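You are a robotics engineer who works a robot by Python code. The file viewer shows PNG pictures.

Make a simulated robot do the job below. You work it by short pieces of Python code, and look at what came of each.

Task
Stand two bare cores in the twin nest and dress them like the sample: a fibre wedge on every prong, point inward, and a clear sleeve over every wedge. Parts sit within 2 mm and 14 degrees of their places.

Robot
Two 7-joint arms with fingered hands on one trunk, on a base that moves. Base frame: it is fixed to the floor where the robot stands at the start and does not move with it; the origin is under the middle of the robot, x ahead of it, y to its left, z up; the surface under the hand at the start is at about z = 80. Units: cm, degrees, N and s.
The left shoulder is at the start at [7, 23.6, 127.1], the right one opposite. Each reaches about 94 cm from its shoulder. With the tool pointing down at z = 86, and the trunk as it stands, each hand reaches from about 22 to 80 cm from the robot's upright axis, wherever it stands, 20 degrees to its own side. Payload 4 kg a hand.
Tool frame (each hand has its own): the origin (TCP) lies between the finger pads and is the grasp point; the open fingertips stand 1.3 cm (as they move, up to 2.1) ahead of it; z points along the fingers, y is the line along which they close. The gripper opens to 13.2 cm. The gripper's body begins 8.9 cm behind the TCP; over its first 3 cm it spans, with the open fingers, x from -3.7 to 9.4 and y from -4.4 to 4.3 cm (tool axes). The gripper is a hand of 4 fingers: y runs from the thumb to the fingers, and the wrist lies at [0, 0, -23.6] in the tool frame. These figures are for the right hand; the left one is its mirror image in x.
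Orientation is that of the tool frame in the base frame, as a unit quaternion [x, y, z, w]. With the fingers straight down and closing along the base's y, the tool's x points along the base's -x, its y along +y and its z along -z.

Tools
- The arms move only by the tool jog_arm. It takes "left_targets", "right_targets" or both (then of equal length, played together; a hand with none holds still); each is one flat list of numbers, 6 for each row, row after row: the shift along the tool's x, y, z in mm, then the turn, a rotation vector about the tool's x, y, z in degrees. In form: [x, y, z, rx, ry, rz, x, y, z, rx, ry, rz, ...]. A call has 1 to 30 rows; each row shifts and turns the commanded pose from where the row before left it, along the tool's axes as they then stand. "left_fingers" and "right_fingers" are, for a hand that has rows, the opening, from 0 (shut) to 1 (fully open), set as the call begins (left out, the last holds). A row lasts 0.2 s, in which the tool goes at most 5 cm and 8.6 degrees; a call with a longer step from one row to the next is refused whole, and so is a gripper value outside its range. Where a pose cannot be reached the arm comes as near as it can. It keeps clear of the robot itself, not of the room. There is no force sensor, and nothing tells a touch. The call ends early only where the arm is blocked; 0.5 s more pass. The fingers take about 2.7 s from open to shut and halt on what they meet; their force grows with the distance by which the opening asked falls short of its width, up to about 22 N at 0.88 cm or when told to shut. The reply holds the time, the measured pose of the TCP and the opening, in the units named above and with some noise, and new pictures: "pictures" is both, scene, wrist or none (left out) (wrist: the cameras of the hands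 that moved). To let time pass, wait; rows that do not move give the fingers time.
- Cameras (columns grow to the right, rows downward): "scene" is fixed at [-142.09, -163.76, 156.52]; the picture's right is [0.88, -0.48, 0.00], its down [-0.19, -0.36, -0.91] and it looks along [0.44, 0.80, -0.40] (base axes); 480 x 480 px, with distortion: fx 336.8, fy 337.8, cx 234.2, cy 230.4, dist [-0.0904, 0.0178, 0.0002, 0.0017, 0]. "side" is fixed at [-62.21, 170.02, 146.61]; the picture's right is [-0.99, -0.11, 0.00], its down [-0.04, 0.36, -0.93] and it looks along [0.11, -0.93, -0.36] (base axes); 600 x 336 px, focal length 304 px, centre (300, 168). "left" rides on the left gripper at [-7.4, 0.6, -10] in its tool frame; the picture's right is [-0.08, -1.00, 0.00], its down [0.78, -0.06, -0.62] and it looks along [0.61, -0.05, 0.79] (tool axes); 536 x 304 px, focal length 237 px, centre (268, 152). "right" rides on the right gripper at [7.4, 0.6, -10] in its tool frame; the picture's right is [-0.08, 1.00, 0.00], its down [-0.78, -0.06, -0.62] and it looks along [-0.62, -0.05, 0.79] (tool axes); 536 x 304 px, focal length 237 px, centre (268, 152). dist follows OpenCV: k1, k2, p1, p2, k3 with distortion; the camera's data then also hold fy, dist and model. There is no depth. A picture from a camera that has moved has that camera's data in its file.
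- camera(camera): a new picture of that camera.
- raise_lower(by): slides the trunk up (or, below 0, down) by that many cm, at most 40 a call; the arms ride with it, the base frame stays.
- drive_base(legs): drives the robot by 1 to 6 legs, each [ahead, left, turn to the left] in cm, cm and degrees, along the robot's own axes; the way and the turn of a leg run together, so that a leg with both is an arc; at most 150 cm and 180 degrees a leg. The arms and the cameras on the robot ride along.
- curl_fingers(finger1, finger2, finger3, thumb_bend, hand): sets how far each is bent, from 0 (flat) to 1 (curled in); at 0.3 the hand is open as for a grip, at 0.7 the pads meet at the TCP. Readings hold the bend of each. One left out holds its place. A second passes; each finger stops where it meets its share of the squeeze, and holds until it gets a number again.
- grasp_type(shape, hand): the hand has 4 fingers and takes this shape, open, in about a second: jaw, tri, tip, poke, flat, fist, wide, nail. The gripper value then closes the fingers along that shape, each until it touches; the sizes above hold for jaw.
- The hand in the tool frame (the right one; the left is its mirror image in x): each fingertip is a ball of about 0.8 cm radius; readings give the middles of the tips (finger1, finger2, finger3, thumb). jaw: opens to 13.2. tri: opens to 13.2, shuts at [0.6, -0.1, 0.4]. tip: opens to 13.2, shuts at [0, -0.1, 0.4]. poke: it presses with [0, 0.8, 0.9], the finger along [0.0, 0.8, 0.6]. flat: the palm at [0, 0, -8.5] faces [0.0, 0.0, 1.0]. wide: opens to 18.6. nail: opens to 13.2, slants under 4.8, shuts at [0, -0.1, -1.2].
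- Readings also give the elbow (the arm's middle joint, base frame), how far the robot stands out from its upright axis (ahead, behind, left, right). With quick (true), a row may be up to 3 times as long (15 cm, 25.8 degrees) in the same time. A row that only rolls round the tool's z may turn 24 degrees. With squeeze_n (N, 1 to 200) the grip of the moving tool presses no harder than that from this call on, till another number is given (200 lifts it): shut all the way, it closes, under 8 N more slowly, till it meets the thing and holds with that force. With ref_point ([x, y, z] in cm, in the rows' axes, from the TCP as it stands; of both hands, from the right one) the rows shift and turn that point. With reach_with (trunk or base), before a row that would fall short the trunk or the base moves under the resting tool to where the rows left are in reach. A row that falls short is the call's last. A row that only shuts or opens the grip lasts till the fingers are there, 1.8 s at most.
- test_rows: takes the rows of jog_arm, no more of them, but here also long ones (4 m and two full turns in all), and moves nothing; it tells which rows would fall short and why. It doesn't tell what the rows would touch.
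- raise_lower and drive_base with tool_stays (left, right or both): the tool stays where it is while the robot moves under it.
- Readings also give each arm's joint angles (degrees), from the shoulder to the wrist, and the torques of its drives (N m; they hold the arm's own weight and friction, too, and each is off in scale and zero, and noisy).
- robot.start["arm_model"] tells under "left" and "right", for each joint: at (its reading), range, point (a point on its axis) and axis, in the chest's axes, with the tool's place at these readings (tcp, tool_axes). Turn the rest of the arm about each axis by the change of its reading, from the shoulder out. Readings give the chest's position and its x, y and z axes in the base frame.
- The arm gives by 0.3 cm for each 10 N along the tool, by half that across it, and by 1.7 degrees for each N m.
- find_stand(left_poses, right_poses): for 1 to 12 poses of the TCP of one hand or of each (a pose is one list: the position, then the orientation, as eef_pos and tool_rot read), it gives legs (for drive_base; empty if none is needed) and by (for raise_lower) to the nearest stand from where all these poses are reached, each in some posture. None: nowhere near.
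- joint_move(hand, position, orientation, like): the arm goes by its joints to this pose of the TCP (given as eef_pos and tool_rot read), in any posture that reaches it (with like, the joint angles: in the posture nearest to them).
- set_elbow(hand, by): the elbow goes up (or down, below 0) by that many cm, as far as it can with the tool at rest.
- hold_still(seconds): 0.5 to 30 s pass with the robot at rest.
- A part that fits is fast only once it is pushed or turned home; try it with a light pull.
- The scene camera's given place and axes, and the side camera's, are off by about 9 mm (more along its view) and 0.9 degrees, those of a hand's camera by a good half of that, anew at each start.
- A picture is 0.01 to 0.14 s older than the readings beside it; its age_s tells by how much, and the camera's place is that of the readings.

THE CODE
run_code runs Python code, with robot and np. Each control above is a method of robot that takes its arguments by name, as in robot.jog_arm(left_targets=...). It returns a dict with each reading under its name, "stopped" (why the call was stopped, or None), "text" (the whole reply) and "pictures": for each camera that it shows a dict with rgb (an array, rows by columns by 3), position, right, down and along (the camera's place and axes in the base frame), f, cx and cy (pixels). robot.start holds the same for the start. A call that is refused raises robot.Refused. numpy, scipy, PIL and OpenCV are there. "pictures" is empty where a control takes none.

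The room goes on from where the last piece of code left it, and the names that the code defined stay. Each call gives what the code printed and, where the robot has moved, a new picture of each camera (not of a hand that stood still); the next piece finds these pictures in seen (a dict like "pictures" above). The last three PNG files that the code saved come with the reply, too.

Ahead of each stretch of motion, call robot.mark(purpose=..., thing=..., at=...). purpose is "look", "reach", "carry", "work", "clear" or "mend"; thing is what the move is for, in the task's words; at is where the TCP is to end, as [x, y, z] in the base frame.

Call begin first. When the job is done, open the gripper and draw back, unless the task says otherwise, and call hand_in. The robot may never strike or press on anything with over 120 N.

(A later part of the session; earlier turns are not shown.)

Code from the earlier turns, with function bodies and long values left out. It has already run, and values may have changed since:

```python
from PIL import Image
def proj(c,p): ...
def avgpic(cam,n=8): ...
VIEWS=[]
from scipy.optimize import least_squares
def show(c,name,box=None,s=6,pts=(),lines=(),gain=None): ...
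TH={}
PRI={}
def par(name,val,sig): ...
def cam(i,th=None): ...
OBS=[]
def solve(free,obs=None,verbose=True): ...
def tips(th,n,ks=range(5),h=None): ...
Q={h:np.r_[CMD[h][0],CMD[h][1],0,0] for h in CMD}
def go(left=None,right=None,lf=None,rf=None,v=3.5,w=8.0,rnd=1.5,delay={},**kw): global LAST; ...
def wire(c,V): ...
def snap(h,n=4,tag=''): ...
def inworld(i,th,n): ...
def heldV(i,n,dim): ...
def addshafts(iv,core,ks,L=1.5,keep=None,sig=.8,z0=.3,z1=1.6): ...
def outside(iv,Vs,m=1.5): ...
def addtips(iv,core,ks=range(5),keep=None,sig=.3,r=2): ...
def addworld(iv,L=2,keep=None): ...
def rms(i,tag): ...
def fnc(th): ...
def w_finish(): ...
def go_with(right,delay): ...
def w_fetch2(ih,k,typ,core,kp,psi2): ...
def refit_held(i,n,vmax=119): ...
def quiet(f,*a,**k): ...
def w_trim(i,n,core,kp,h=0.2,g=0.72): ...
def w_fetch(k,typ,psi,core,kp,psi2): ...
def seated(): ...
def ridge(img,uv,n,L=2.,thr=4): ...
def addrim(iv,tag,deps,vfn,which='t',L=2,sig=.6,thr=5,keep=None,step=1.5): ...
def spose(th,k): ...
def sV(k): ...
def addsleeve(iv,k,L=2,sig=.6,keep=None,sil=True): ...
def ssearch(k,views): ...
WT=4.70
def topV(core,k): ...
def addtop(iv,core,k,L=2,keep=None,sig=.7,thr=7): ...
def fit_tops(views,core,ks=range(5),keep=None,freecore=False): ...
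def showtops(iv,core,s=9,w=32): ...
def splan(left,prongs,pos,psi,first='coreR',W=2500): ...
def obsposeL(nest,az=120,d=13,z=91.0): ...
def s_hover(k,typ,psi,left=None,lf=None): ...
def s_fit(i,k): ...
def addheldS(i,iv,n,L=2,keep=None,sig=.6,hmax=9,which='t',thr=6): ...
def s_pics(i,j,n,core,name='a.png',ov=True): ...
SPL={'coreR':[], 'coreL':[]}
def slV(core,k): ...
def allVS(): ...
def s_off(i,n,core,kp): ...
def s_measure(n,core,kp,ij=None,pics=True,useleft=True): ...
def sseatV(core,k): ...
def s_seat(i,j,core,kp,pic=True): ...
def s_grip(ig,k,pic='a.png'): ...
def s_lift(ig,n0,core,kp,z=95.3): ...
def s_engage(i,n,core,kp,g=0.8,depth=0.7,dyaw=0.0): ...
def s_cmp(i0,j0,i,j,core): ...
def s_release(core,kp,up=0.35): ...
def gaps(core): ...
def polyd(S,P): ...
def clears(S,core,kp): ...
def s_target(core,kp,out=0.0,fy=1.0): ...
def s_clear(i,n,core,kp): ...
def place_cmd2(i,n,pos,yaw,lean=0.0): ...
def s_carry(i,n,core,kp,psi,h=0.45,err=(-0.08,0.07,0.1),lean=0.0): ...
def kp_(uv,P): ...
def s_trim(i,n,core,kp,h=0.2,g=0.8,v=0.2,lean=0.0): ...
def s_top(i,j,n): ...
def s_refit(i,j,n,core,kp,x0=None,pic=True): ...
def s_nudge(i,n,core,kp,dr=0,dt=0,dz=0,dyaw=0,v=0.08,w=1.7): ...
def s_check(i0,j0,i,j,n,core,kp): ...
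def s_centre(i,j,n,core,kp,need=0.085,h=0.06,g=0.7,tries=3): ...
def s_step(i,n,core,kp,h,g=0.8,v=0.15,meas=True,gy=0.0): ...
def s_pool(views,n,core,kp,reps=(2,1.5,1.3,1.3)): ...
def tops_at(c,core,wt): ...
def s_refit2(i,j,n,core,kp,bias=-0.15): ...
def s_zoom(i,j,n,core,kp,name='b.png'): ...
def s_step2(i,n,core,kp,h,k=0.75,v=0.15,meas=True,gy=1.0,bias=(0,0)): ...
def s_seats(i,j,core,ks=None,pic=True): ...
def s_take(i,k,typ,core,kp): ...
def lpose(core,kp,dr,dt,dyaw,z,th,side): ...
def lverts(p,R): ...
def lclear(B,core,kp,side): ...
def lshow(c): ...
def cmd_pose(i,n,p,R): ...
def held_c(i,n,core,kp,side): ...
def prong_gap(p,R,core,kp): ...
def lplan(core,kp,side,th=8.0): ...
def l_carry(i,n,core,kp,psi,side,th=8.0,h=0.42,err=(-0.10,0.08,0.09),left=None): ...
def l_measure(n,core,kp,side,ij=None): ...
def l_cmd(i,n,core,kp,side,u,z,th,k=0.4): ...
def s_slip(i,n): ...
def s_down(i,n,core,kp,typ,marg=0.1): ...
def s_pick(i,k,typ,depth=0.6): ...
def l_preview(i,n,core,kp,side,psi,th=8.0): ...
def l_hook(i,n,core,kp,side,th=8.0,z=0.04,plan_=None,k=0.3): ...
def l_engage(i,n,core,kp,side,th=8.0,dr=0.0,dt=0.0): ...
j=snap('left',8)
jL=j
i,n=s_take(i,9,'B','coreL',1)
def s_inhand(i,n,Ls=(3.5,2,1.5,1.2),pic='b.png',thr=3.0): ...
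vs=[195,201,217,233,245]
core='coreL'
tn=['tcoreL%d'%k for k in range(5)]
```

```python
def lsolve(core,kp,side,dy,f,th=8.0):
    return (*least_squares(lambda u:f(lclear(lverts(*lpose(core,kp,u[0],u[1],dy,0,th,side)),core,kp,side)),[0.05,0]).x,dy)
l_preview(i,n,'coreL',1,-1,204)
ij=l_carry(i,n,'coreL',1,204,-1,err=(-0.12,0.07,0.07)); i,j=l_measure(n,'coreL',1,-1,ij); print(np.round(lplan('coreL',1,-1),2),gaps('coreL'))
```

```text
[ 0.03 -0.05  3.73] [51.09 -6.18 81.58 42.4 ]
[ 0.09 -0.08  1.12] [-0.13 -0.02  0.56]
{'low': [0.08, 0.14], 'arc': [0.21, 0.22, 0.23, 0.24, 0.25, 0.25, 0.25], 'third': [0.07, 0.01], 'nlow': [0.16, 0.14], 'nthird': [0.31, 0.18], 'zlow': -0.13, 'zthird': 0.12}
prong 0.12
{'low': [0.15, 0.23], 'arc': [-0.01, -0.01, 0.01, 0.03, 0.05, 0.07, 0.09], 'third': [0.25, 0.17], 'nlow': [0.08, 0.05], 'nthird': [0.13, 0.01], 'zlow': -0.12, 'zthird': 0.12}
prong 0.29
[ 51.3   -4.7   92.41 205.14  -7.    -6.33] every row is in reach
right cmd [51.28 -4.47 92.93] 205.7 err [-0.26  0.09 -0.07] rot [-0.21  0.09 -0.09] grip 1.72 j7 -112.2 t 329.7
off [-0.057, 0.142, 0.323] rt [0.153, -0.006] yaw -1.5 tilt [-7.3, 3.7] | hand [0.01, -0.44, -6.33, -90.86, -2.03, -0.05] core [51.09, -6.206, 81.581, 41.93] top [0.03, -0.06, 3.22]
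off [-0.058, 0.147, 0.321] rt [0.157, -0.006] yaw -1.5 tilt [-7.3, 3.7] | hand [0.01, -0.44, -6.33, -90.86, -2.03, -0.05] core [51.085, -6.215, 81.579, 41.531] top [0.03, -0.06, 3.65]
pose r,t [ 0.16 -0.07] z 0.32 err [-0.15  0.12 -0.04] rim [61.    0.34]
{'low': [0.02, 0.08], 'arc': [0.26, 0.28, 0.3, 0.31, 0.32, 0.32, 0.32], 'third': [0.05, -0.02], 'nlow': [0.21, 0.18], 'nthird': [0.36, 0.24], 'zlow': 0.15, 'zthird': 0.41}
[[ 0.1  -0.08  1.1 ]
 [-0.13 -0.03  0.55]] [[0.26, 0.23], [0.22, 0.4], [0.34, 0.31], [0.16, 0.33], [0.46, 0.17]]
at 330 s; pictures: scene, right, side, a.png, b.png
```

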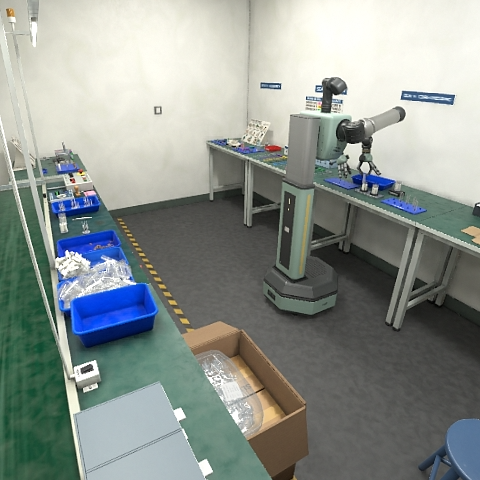

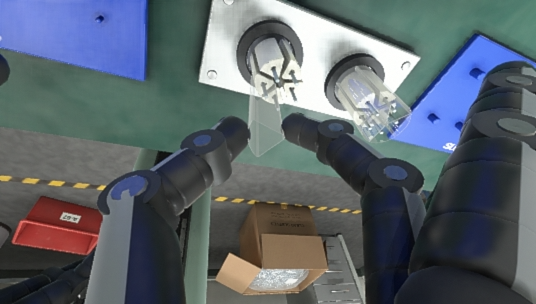

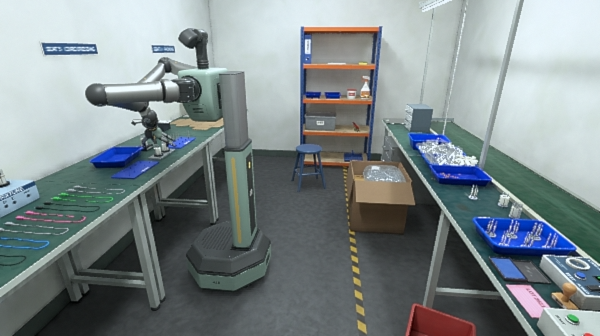

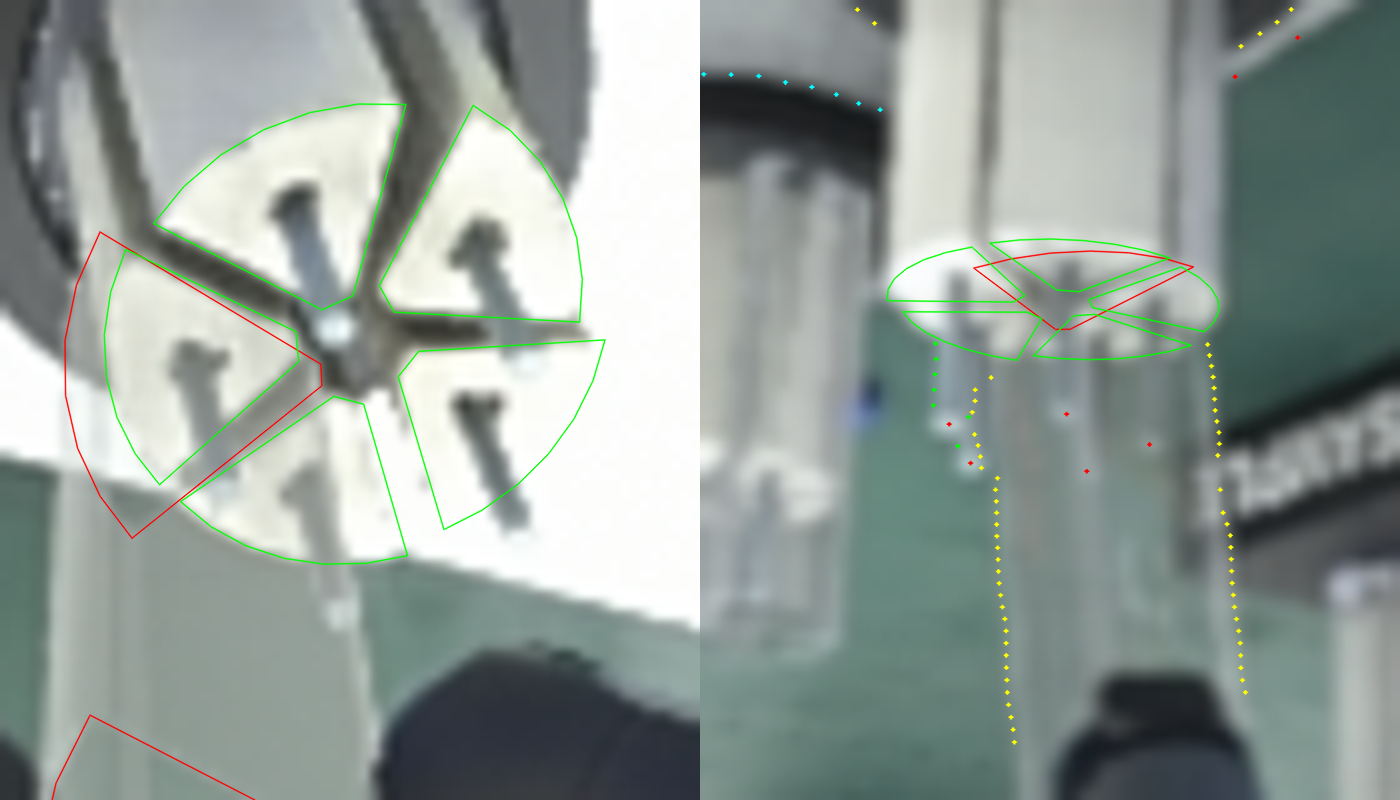

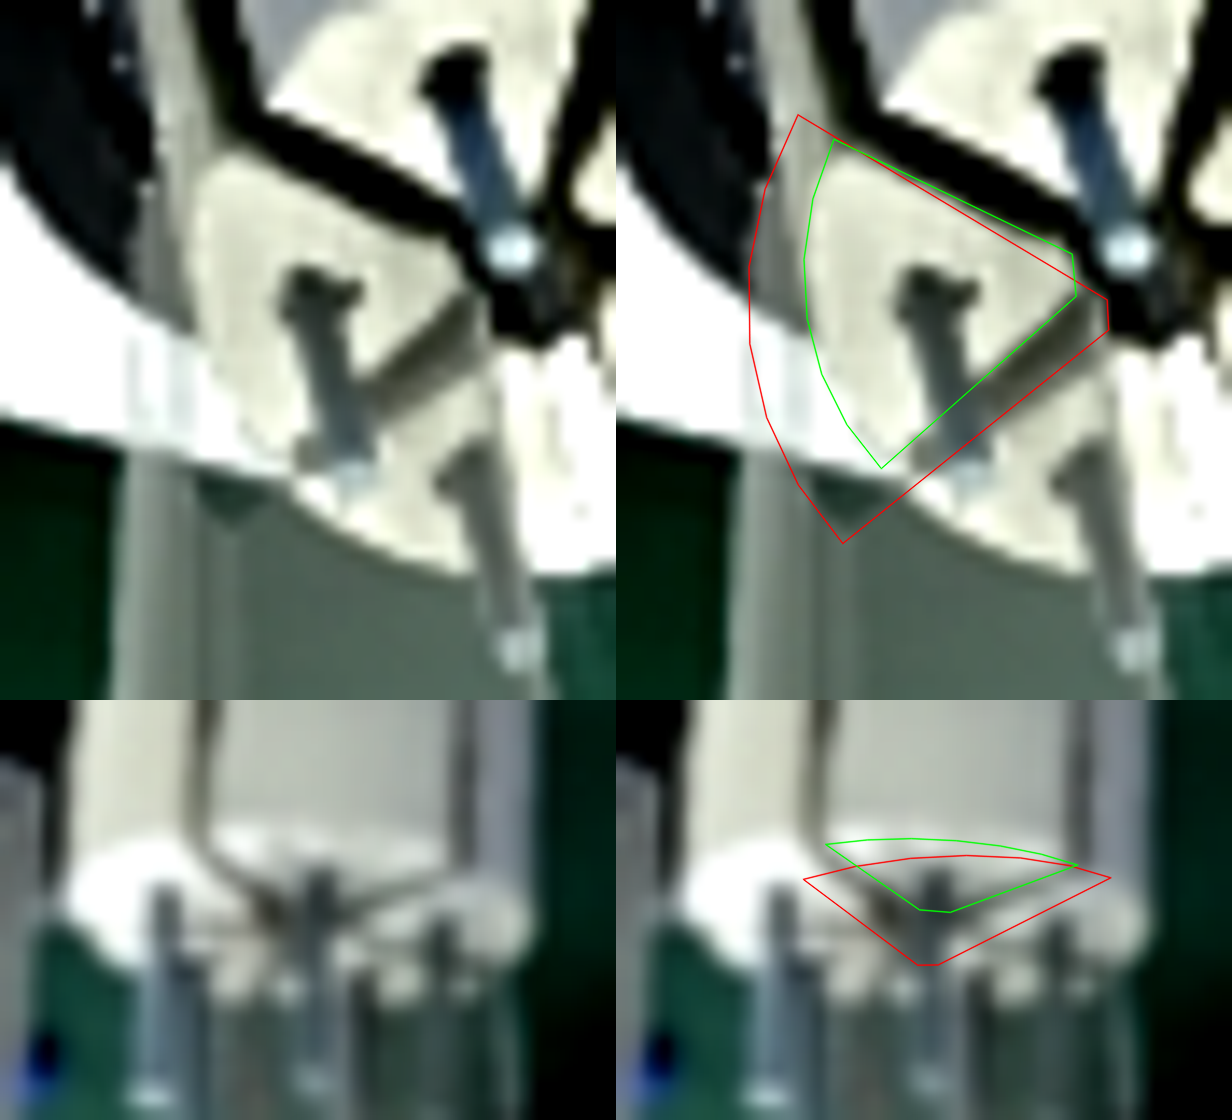

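```python
import inspect
core,kp,side='L',1,-1
print([k for k in TH if k.startswith('tL')], TH['L'] if 'L' in TH else None, list(SPL.keys()))
core=[c for c in SPL if c.endswith('L')][0]; print(core)
i,j=l_measure(n,core,kp,side,(i,j))
print(gaps(core))
for dy in (1.1,2.5):
    st=lsolve(core,kp,side,dy,lambda c:[c['arc'][:5].min()-0.21,(c['low'][1]-c['nlow'][1]+c['low'][0]-c['nlow'][0])/2]); print(np.round(st,3)); lshow(lclear(lverts(*lpose(core,kp,*st,0.04,8,side)),core,kp,side))
    en=lsolve(core,kp,side,dy,lambda c:[c['low'][1]-c['nlow'][1],c['third'][1]-c['nthird'][1]]); print(np.round(en,3)); lshow(lclear(lverts(*lpose(core,kp,*en,0.04,8,side)),core,kp,side))
```

```text
[] None ['coreR', 'coreL']
coreL
off [-0.058, 0.148, 0.321] rt [0.159, -0.005] yaw -1.5 tilt [-7.3, 3.7] | hand [0.02, -0.44, -6.33, -90.85, -2.02, -0.05] core [51.081, -6.219, 81.577, 41.192] top [0.04, -0.06, 3.98]
off [-0.057, 0.15, 0.321] rt [0.16, -0.006] yaw -1.6 tilt [-7.3, 3.7] | hand [0.02, -0.44, -6.33, -90.86, -2.02, -0.05] core [51.079, -6.222, 81.575, 40.954] top [0.04, -0.06, 4.24]
pose r,t [ 0.17 -0.06] z 0.32 err [-0.15  0.12 -0.04] rim [61.    0.34]
{'low': [0.02, 0.08], 'arc': [0.26, 0.28, 0.3, 0.31, 0.32, 0.32, 0.32], 'third': [0.05, -0.01], 'nlow': [0.22, 0.18], 'nthird': [0.36, 0.25], 'zlow': 0.15, 'zthird': 0.41}
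[[0.26, 0.24], [0.23, 0.4], [0.32, 0.3], [0.16, 0.33], [0.46, 0.16]]
[ 0.1 -0.1  1.1]
{'low': [0.09, 0.16], 'arc': [0.21, 0.22, 0.23, 0.24, 0.24, 0.24, 0.25], 'third': [0.06, -0.01], 'nlow': [0.15, 0.1], 'nthird': [0.34, 0.25], 'zlow': -0.13, 'zthird': 0.12}
[ 0.01 -0.    1.1 ]
{'low': [0.06, 0.13], 'arc': [0.09, 0.11, 0.13, 0.16, 0.18, 0.2, 0.22], 'third': [0.19, 0.12], 'nlow': [0.18, 0.13], 'nthird': [0.21, 0.12], 'zlow': -0.13, 'zthird': 0.12}
[ 0.08 -0.09  2.5 ]
{'low': [0.1, 0.14], 'arc': [0.21, 0.22, 0.22, 0.22, 0.23, 0.23, 0.22], 'third': [0.06, 0.02], 'nlow': [0.13, 0.11], 'nthird': [0.34, 0.21], 'zlow': -0.13, 'zthird': 0.13}
[ 0.01 -0.03  2.5 ]
{'low': [0.09, 0.13], 'arc': [0.11, 0.13, 0.14, 0.16, 0.17, 0.18, 0.19], 'third': [0.16, 0.12], 'nlow': [0.14, 0.13], 'nthird': [0.24, 0.12], 'zlow': -0.13, 'zthird': 0.13}
at 330 s; pictures: a.png, b.png
```

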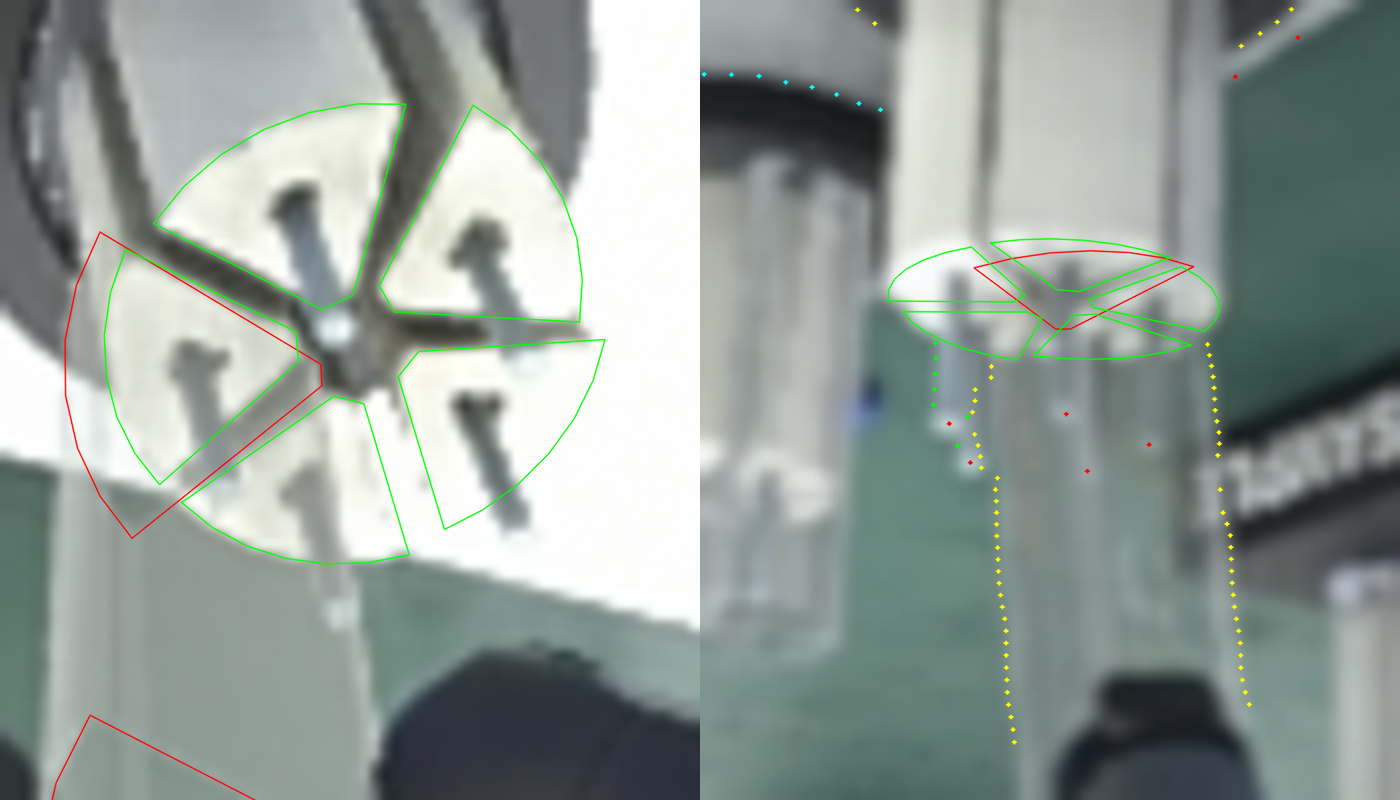

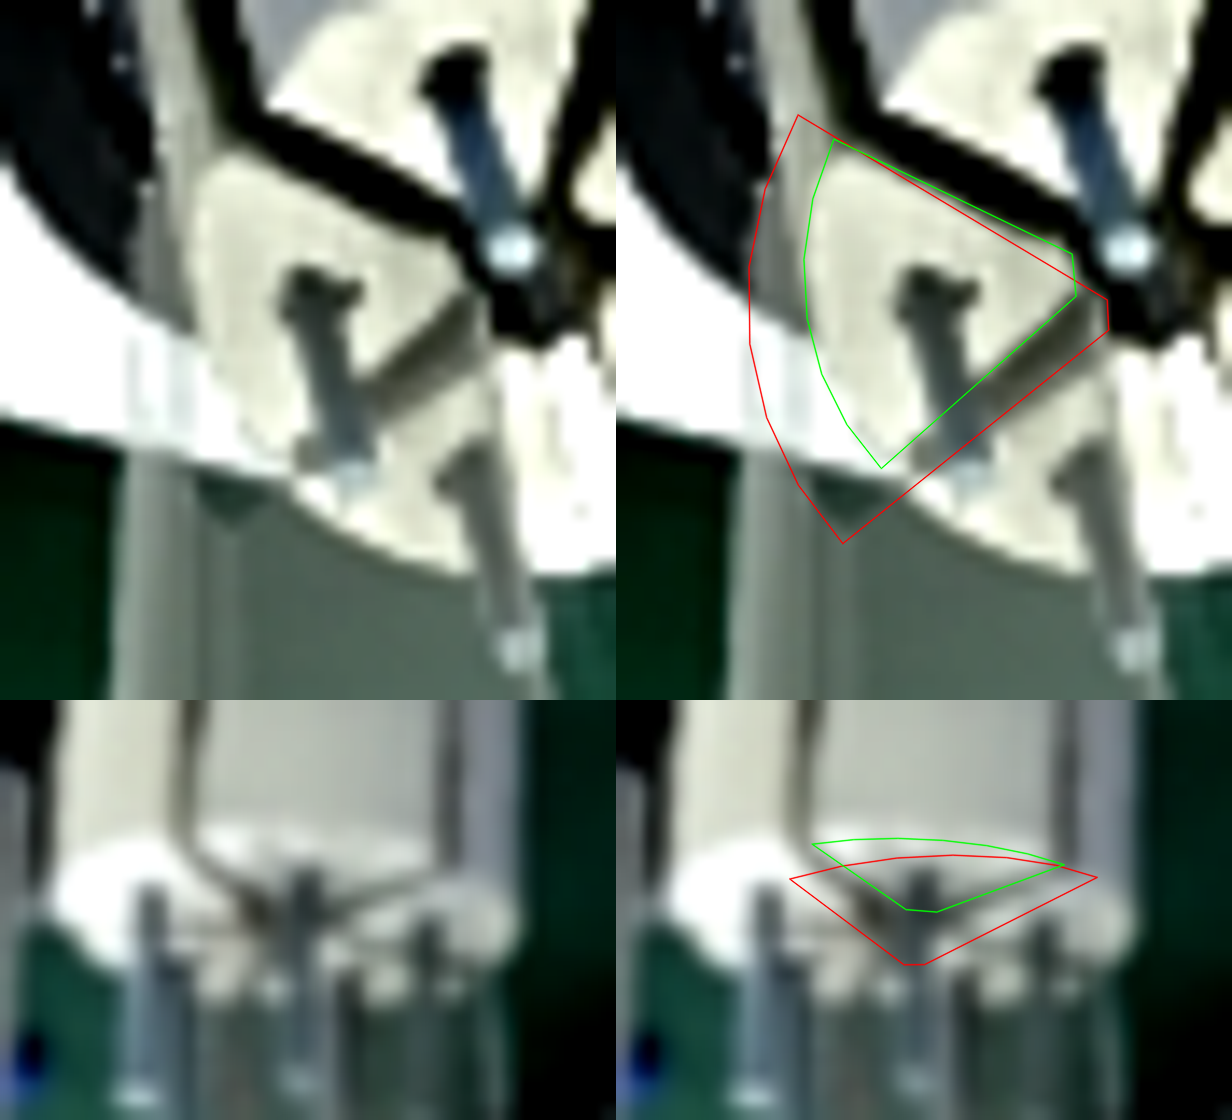

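```python
def l_hook2(i,n,core,kp,side,us,th=8.0,z=0.04,k=0.3):
    st=us[0]; z0=inworld(i,TH,n)[0][2]-TH[core][2]-WT
    w=[(l_cmd(i,n,core,kp,side,st,max(z+0.15,min(z0-0.08,0.3)),th,k),0.14),(l_cmd(i,n,core,kp,side,st,z,th,k),0.1)]
    for u in us[1:]: w.append((l_cmd(i,n,core,kp,side,u,z-0.02,th,k),0.08))
    go(right=w,w=2,rnd=1)
    return l_measure(n,core,kp,side)
st=lsolve(core,kp,side,2.5,lambda c:[c['arc'][:5].min()-0.21,(c['low'][1]-c['nlow'][1]+c['low'][0]-c['nlow'][0])/2])
pu=lsolve(core,kp,side,1.0,lambda c:[c['arc'][0]+0.04,c['nlow'][1]-0.13])
en=lsolve(core,kp,side,0.8,lambda c:[c['nlow'][1]-0.11,c['nthird'][1]-0.135])
for u in (st,pu,en): print(np.round(u,3)); lshow(lclear(lverts(*lpose(core,kp,*u,0.04,8,side)),core,kp,side))
robot.mark(purpose='carry',thing='clear sleeve',at=[float(Q['right'][0]),float(Q['right'][1]),88.9])
i,j=l_hook2(i,n,core,kp,side,[st,pu,en]); print(gaps(core))
```

```text
[ 0.08 -0.09  2.5 ]
{'low': [0.1, 0.14], 'arc': [0.21, 0.22, 0.22, 0.22, 0.23, 0.23, 0.22], 'third': [0.06, 0.02], 'nlow': [0.13, 0.11], 'nthird': [0.34, 0.21], 'zlow': -0.13, 'zthird': 0.13}
[-0.09  0.07  1.  ]
{'low': [0.05, 0.13], 'arc': [-0.04, -0.01, 0.02, 0.05, 0.09, 0.13, 0.17], 'third': [0.32, 0.24], 'nlow': [0.18, 0.13], 'nthird': [0.09, -0.0], 'zlow': -0.13, 'zthird': 0.12}
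[ 0.01 -0.02  0.8 ]
{'low': [0.07, 0.15], 'arc': [0.09, 0.11, 0.13, 0.16, 0.18, 0.2, 0.22], 'third': [0.18, 0.1], 'nlow': [0.17, 0.11], 'nthird': [0.22, 0.14], 'zlow': -0.13, 'zthird': 0.12}
right cmd [51.28 -4.65 92.6 ] 204.8 err [-0.18  0.07 -0.09] rot [-0.15  0.3   0.11] grip 1.72 j7 -111.9 t 331.6
off [-0.044, -0.076, -0.082] rt [-0.053, 0.071] yaw -2.2 tilt [-7.2, 3.9] | hand [0.01, -0.44, -6.33, -91.03, -2.05, -0.09] core [51.067, -6.232, 81.574, 41.069] top [0.07, -0.02, 3.57]
off [-0.037, -0.078, -0.081] rt [-0.058, 0.064] yaw -1.6 tilt [-7.2, 3.9] | hand [0.01, -0.44, -6.33, -91.03, -2.05, -0.09] core [51.062, -6.236, 81.573, 40.989] top [0.09, -0.02, 2.56]
pose r,t [-0.02  0.04] z -0.08 err [-0.18  0.05 -0.11] rim [61.   0.3]
{'low': [0.1, 0.14], 'arc': [0.03, 0.05, 0.07, 0.08, 0.1, 0.12, 0.15], 'third': [0.23, 0.19], 'nlow': [0.21, 0.17], 'nthird': [0.11, 0.09], 'zlow': -0.25, 'zthird': 0.01}
[[0.31, 0.32], [0.27, 0.34], [0.28, 0.33], [0.17, 0.32], [0.45, 0.18]]
at 332 s; pictures: scene, right, side, a.png, b.png
```

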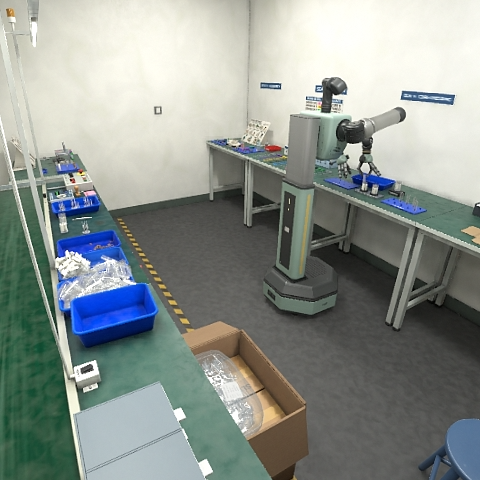

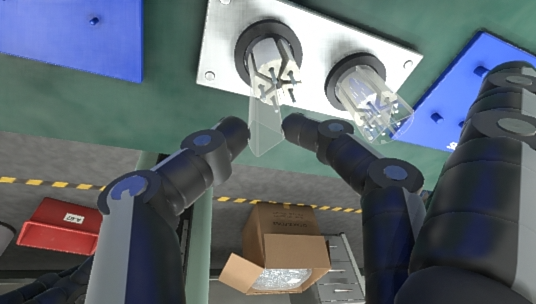

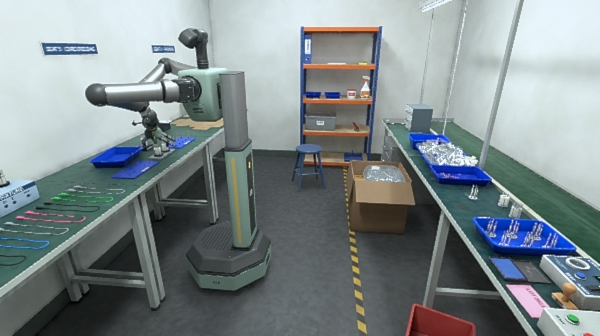

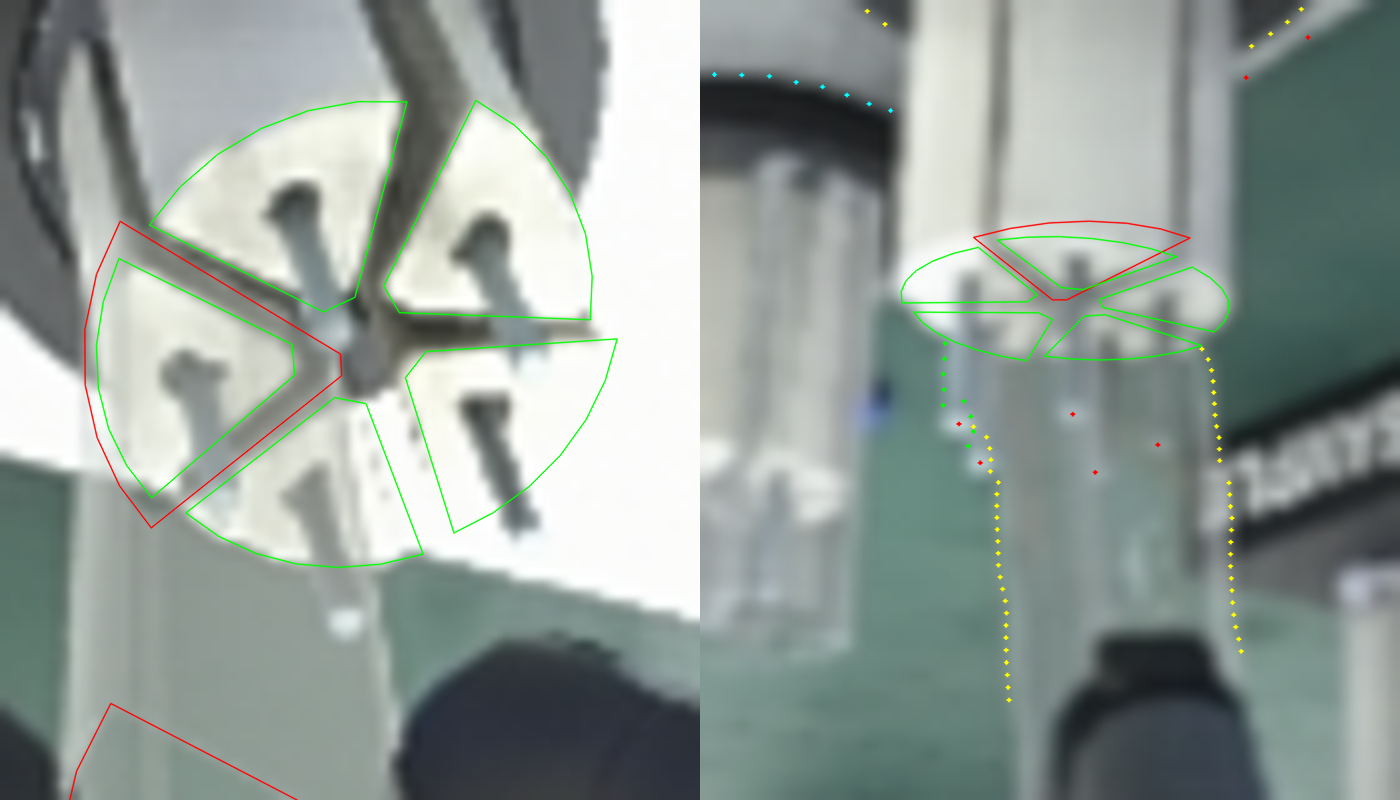

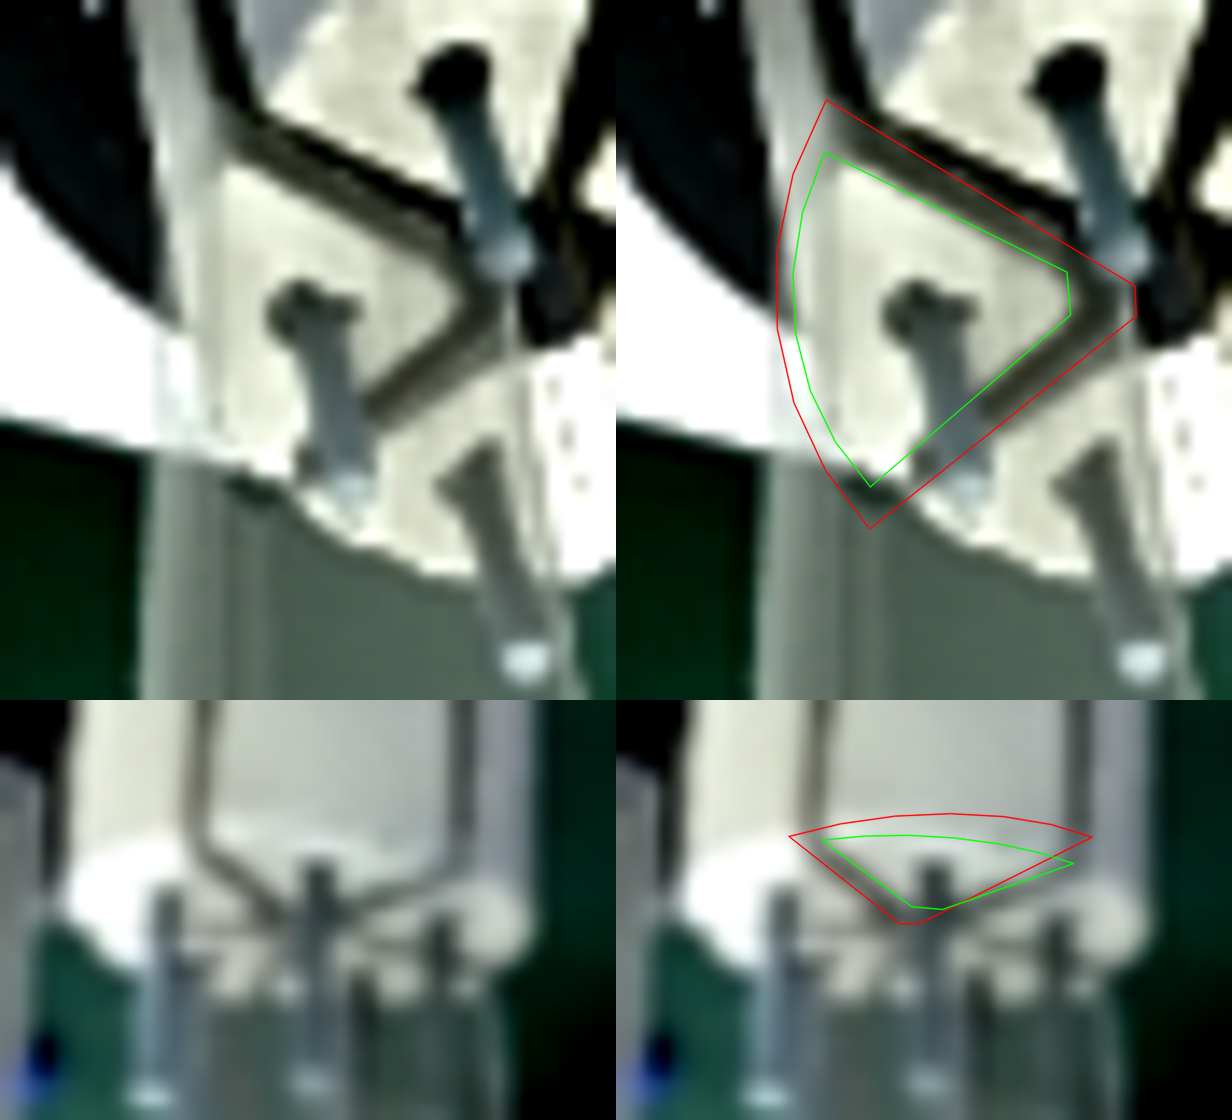

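```python
i,j,sl=l_engage(i,n,core,kp,side,dr=0.025,dt=0); print(sl)
```

```text
right cmd [50.86 -5.42 91.68] 203.9 err [-0.08  0.08 -0.02] rot [ 0.09 -0.05 -0.03] grip 1.7 j7 -109.2 t 333.4
rim residual 59 [0.94 1.35]
1.1141278732700104
at 334 s; pictures: scene, right, side, c.png
```

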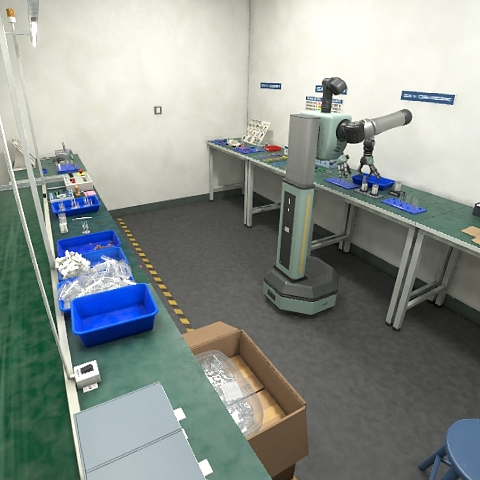

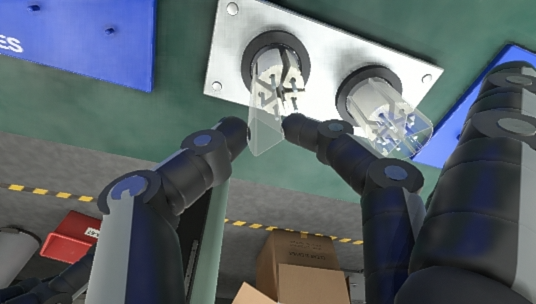

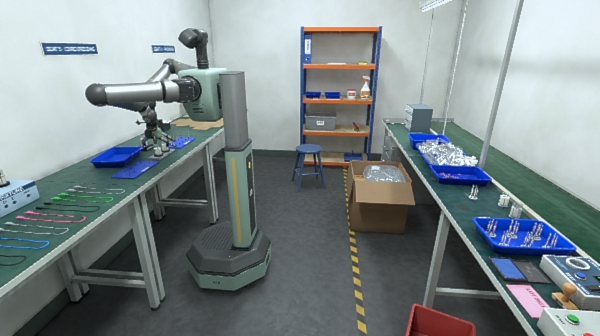

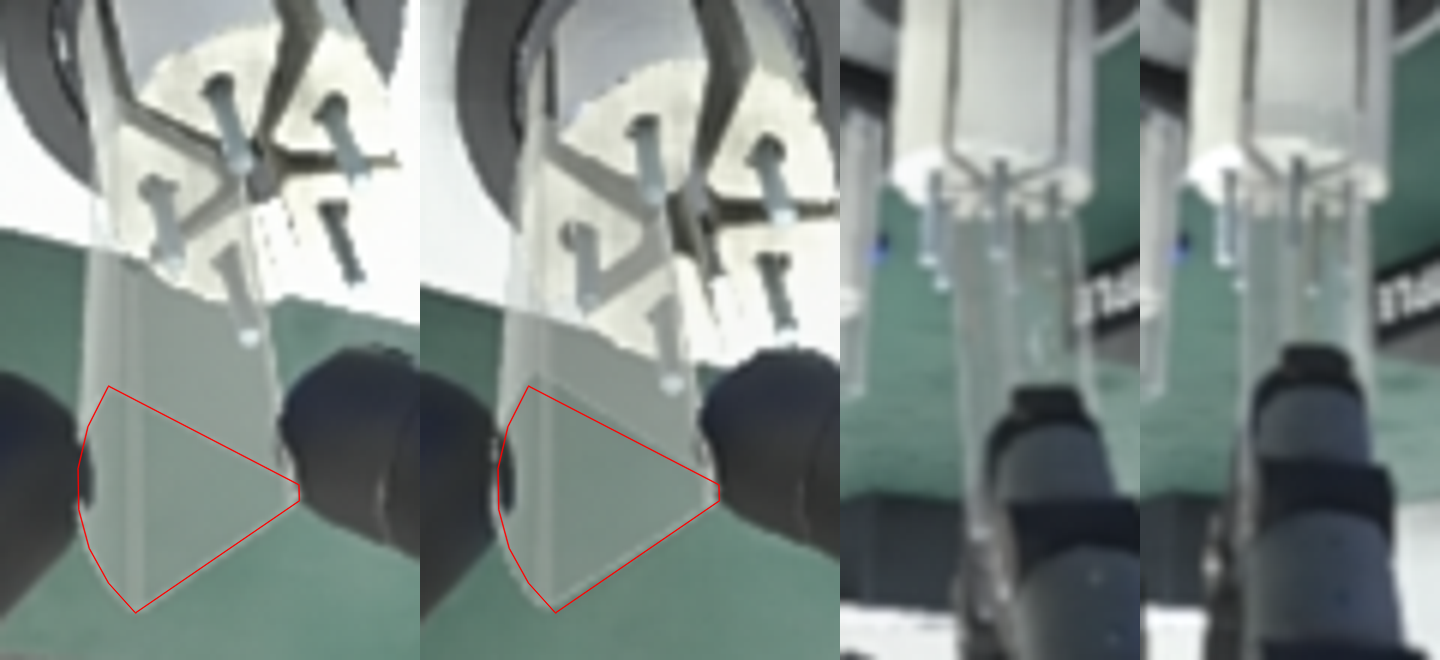

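```python
m=proj(cam(j),tips(TH,core,h=WT).mean(0))[0].astype(int)
def ov(jj): 
    return show(cam(jj),None,(m[0]-35,m[1]-65,m[0]+35,m[1]+45),9,lines=[[wire(cam(jj),topV(core,k)(TH))[1] for k in range(5)]],pts=[proj(cam(jj),tips(TH,core))])
Image.fromarray(np.hstack([ov(j-2),ov(j)])).save('a.png')
m2=proj(cam(i),tips(TH,core,h=WT).mean(0))[0].astype(int)
a=show(cam(i),None,(m2[0]-40,m2[1]-45,m2[0]+35,m2[1]+75),9)
b=show(cam(i),None,(m2[0]-40,m2[1]-45,m2[0]+35,m2[1]+75),9,lines=[wire(cam(i),heldV(i,n,'sdim')(TH))[:2],[wire(cam(i),topV(core,k)(TH))[1] for k in range(5)]],pts=[proj(cam(i),tips(TH,core))])
Image.fromarray(np.hstack([a,b])).save('b.png')
```

```text
at 334 s; pictures: a.png, b.png
```

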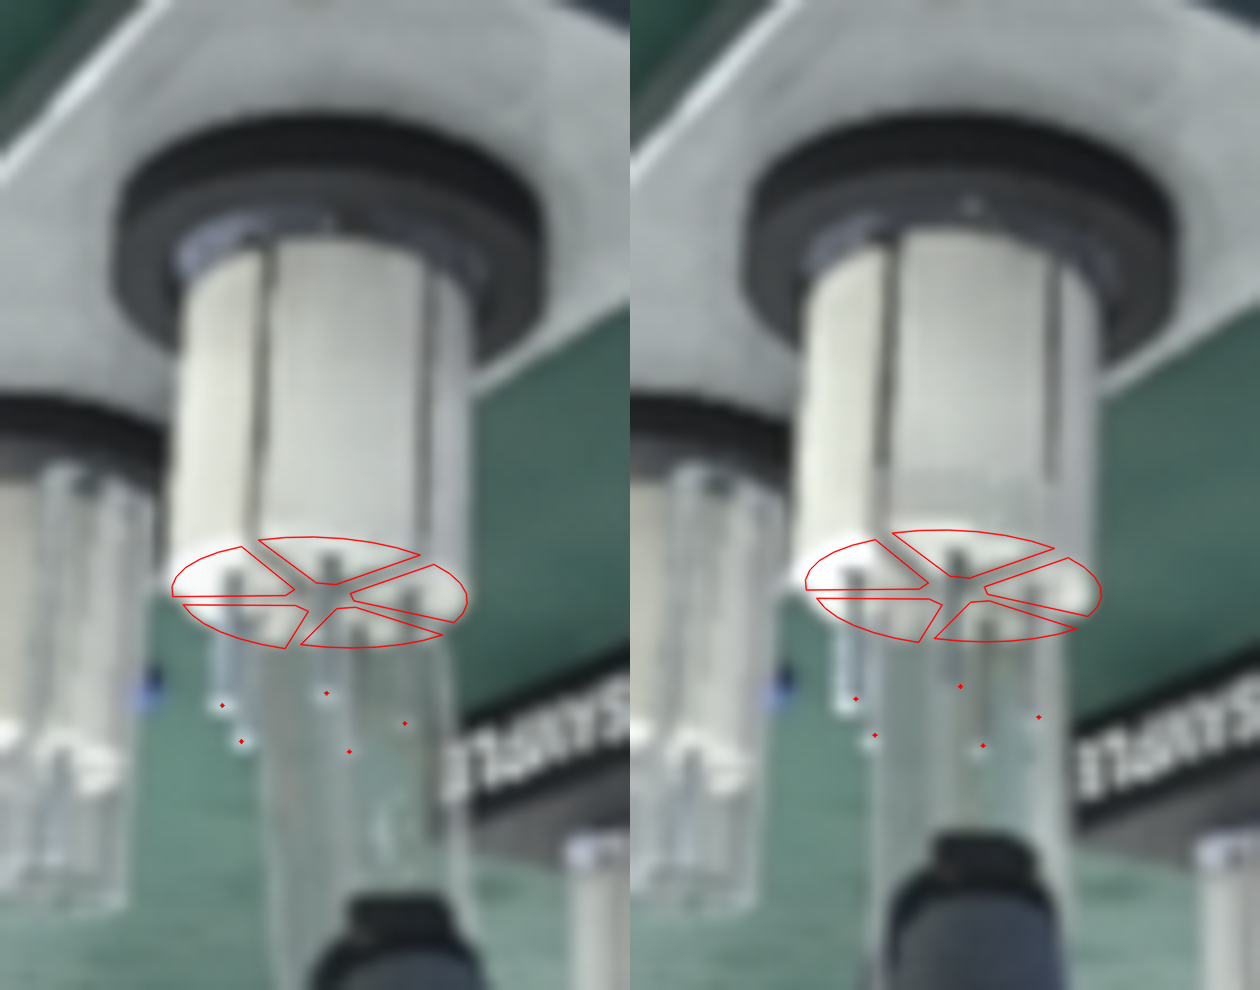

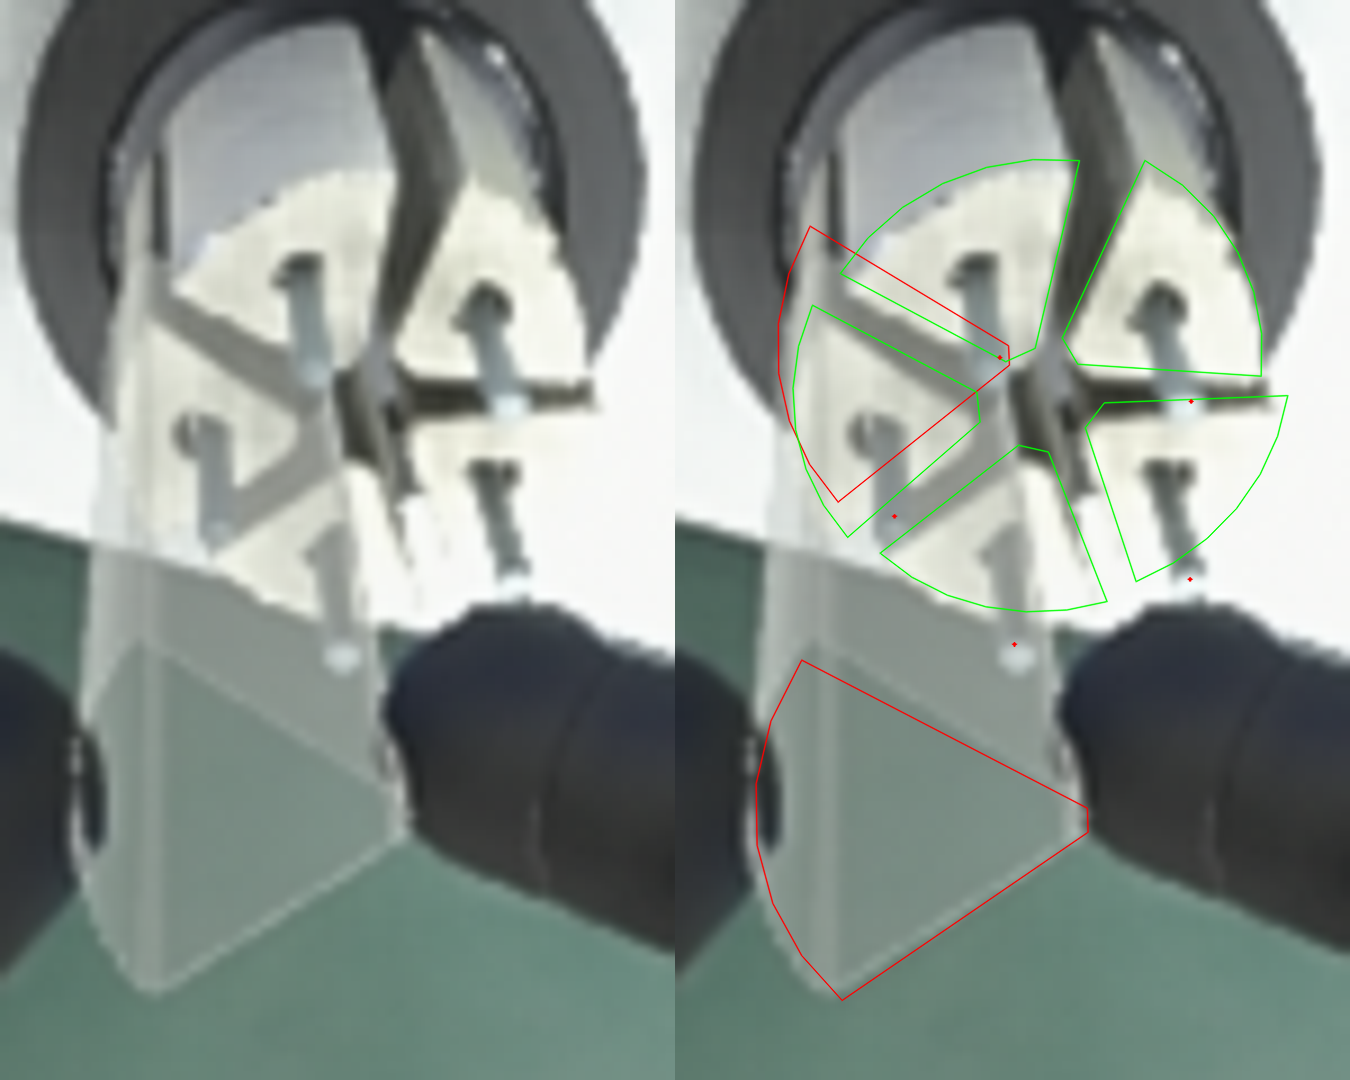

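```python
i2,sl=s_down(i,n,core,kp,'B'); print(sl)
i,j=s_release(core,kp); s_seat(i,j,core,kp,pic=False); s_seats(i,j,core); print(gaps(core))
```

```text
bottom above disc 1.5431862589611427
right cmd [50.86 -5.42 89.46] 203.9 err [-0.16  0.1  -0.03] rot [ 0.07  0.07 -0.03] grip 1.7 j7 -109.9 t 335.7
rim residual 64 [0.97 1.36]
1.0703279627538427
right cmd [50.86 -5.42 89.81] 203.9 err [-0.21 -0.06  0.03] rot [ 0.07  0.07 -0.03] grip 2.79 j7 -109.8 t 338.0
core [50.977, -6.17, 81.575, 42.029] seat [0.0, 0.07, -0.06, -2.15, -0.56, 0.25] +- [0.07, 0.07, 0.02, 0.83, 0.63, 0.63] top z 88.09 (49, 0.4426354983525229) (30, 0.5642339529503902)
[[0.09, -0.03, 2.9], [0.09, 0.01, 0.5], [-0.03, 0.01, -5.58], [0.04, 0.11, -2.74], [0.09, 0.07, -8.99]]
ucoreL1 [0.0, 0.07, -0.06, -2.13, -0.56, 0.25] top z 88.09 [49.    0.44] [30.    0.57]
[[0.36, 0.42], [0.21, 0.36], [0.39, 0.32], [0.21, 0.37], [0.47, 0.18]]
at 338 s; pictures: scene, right, side, b.png, c.png
```

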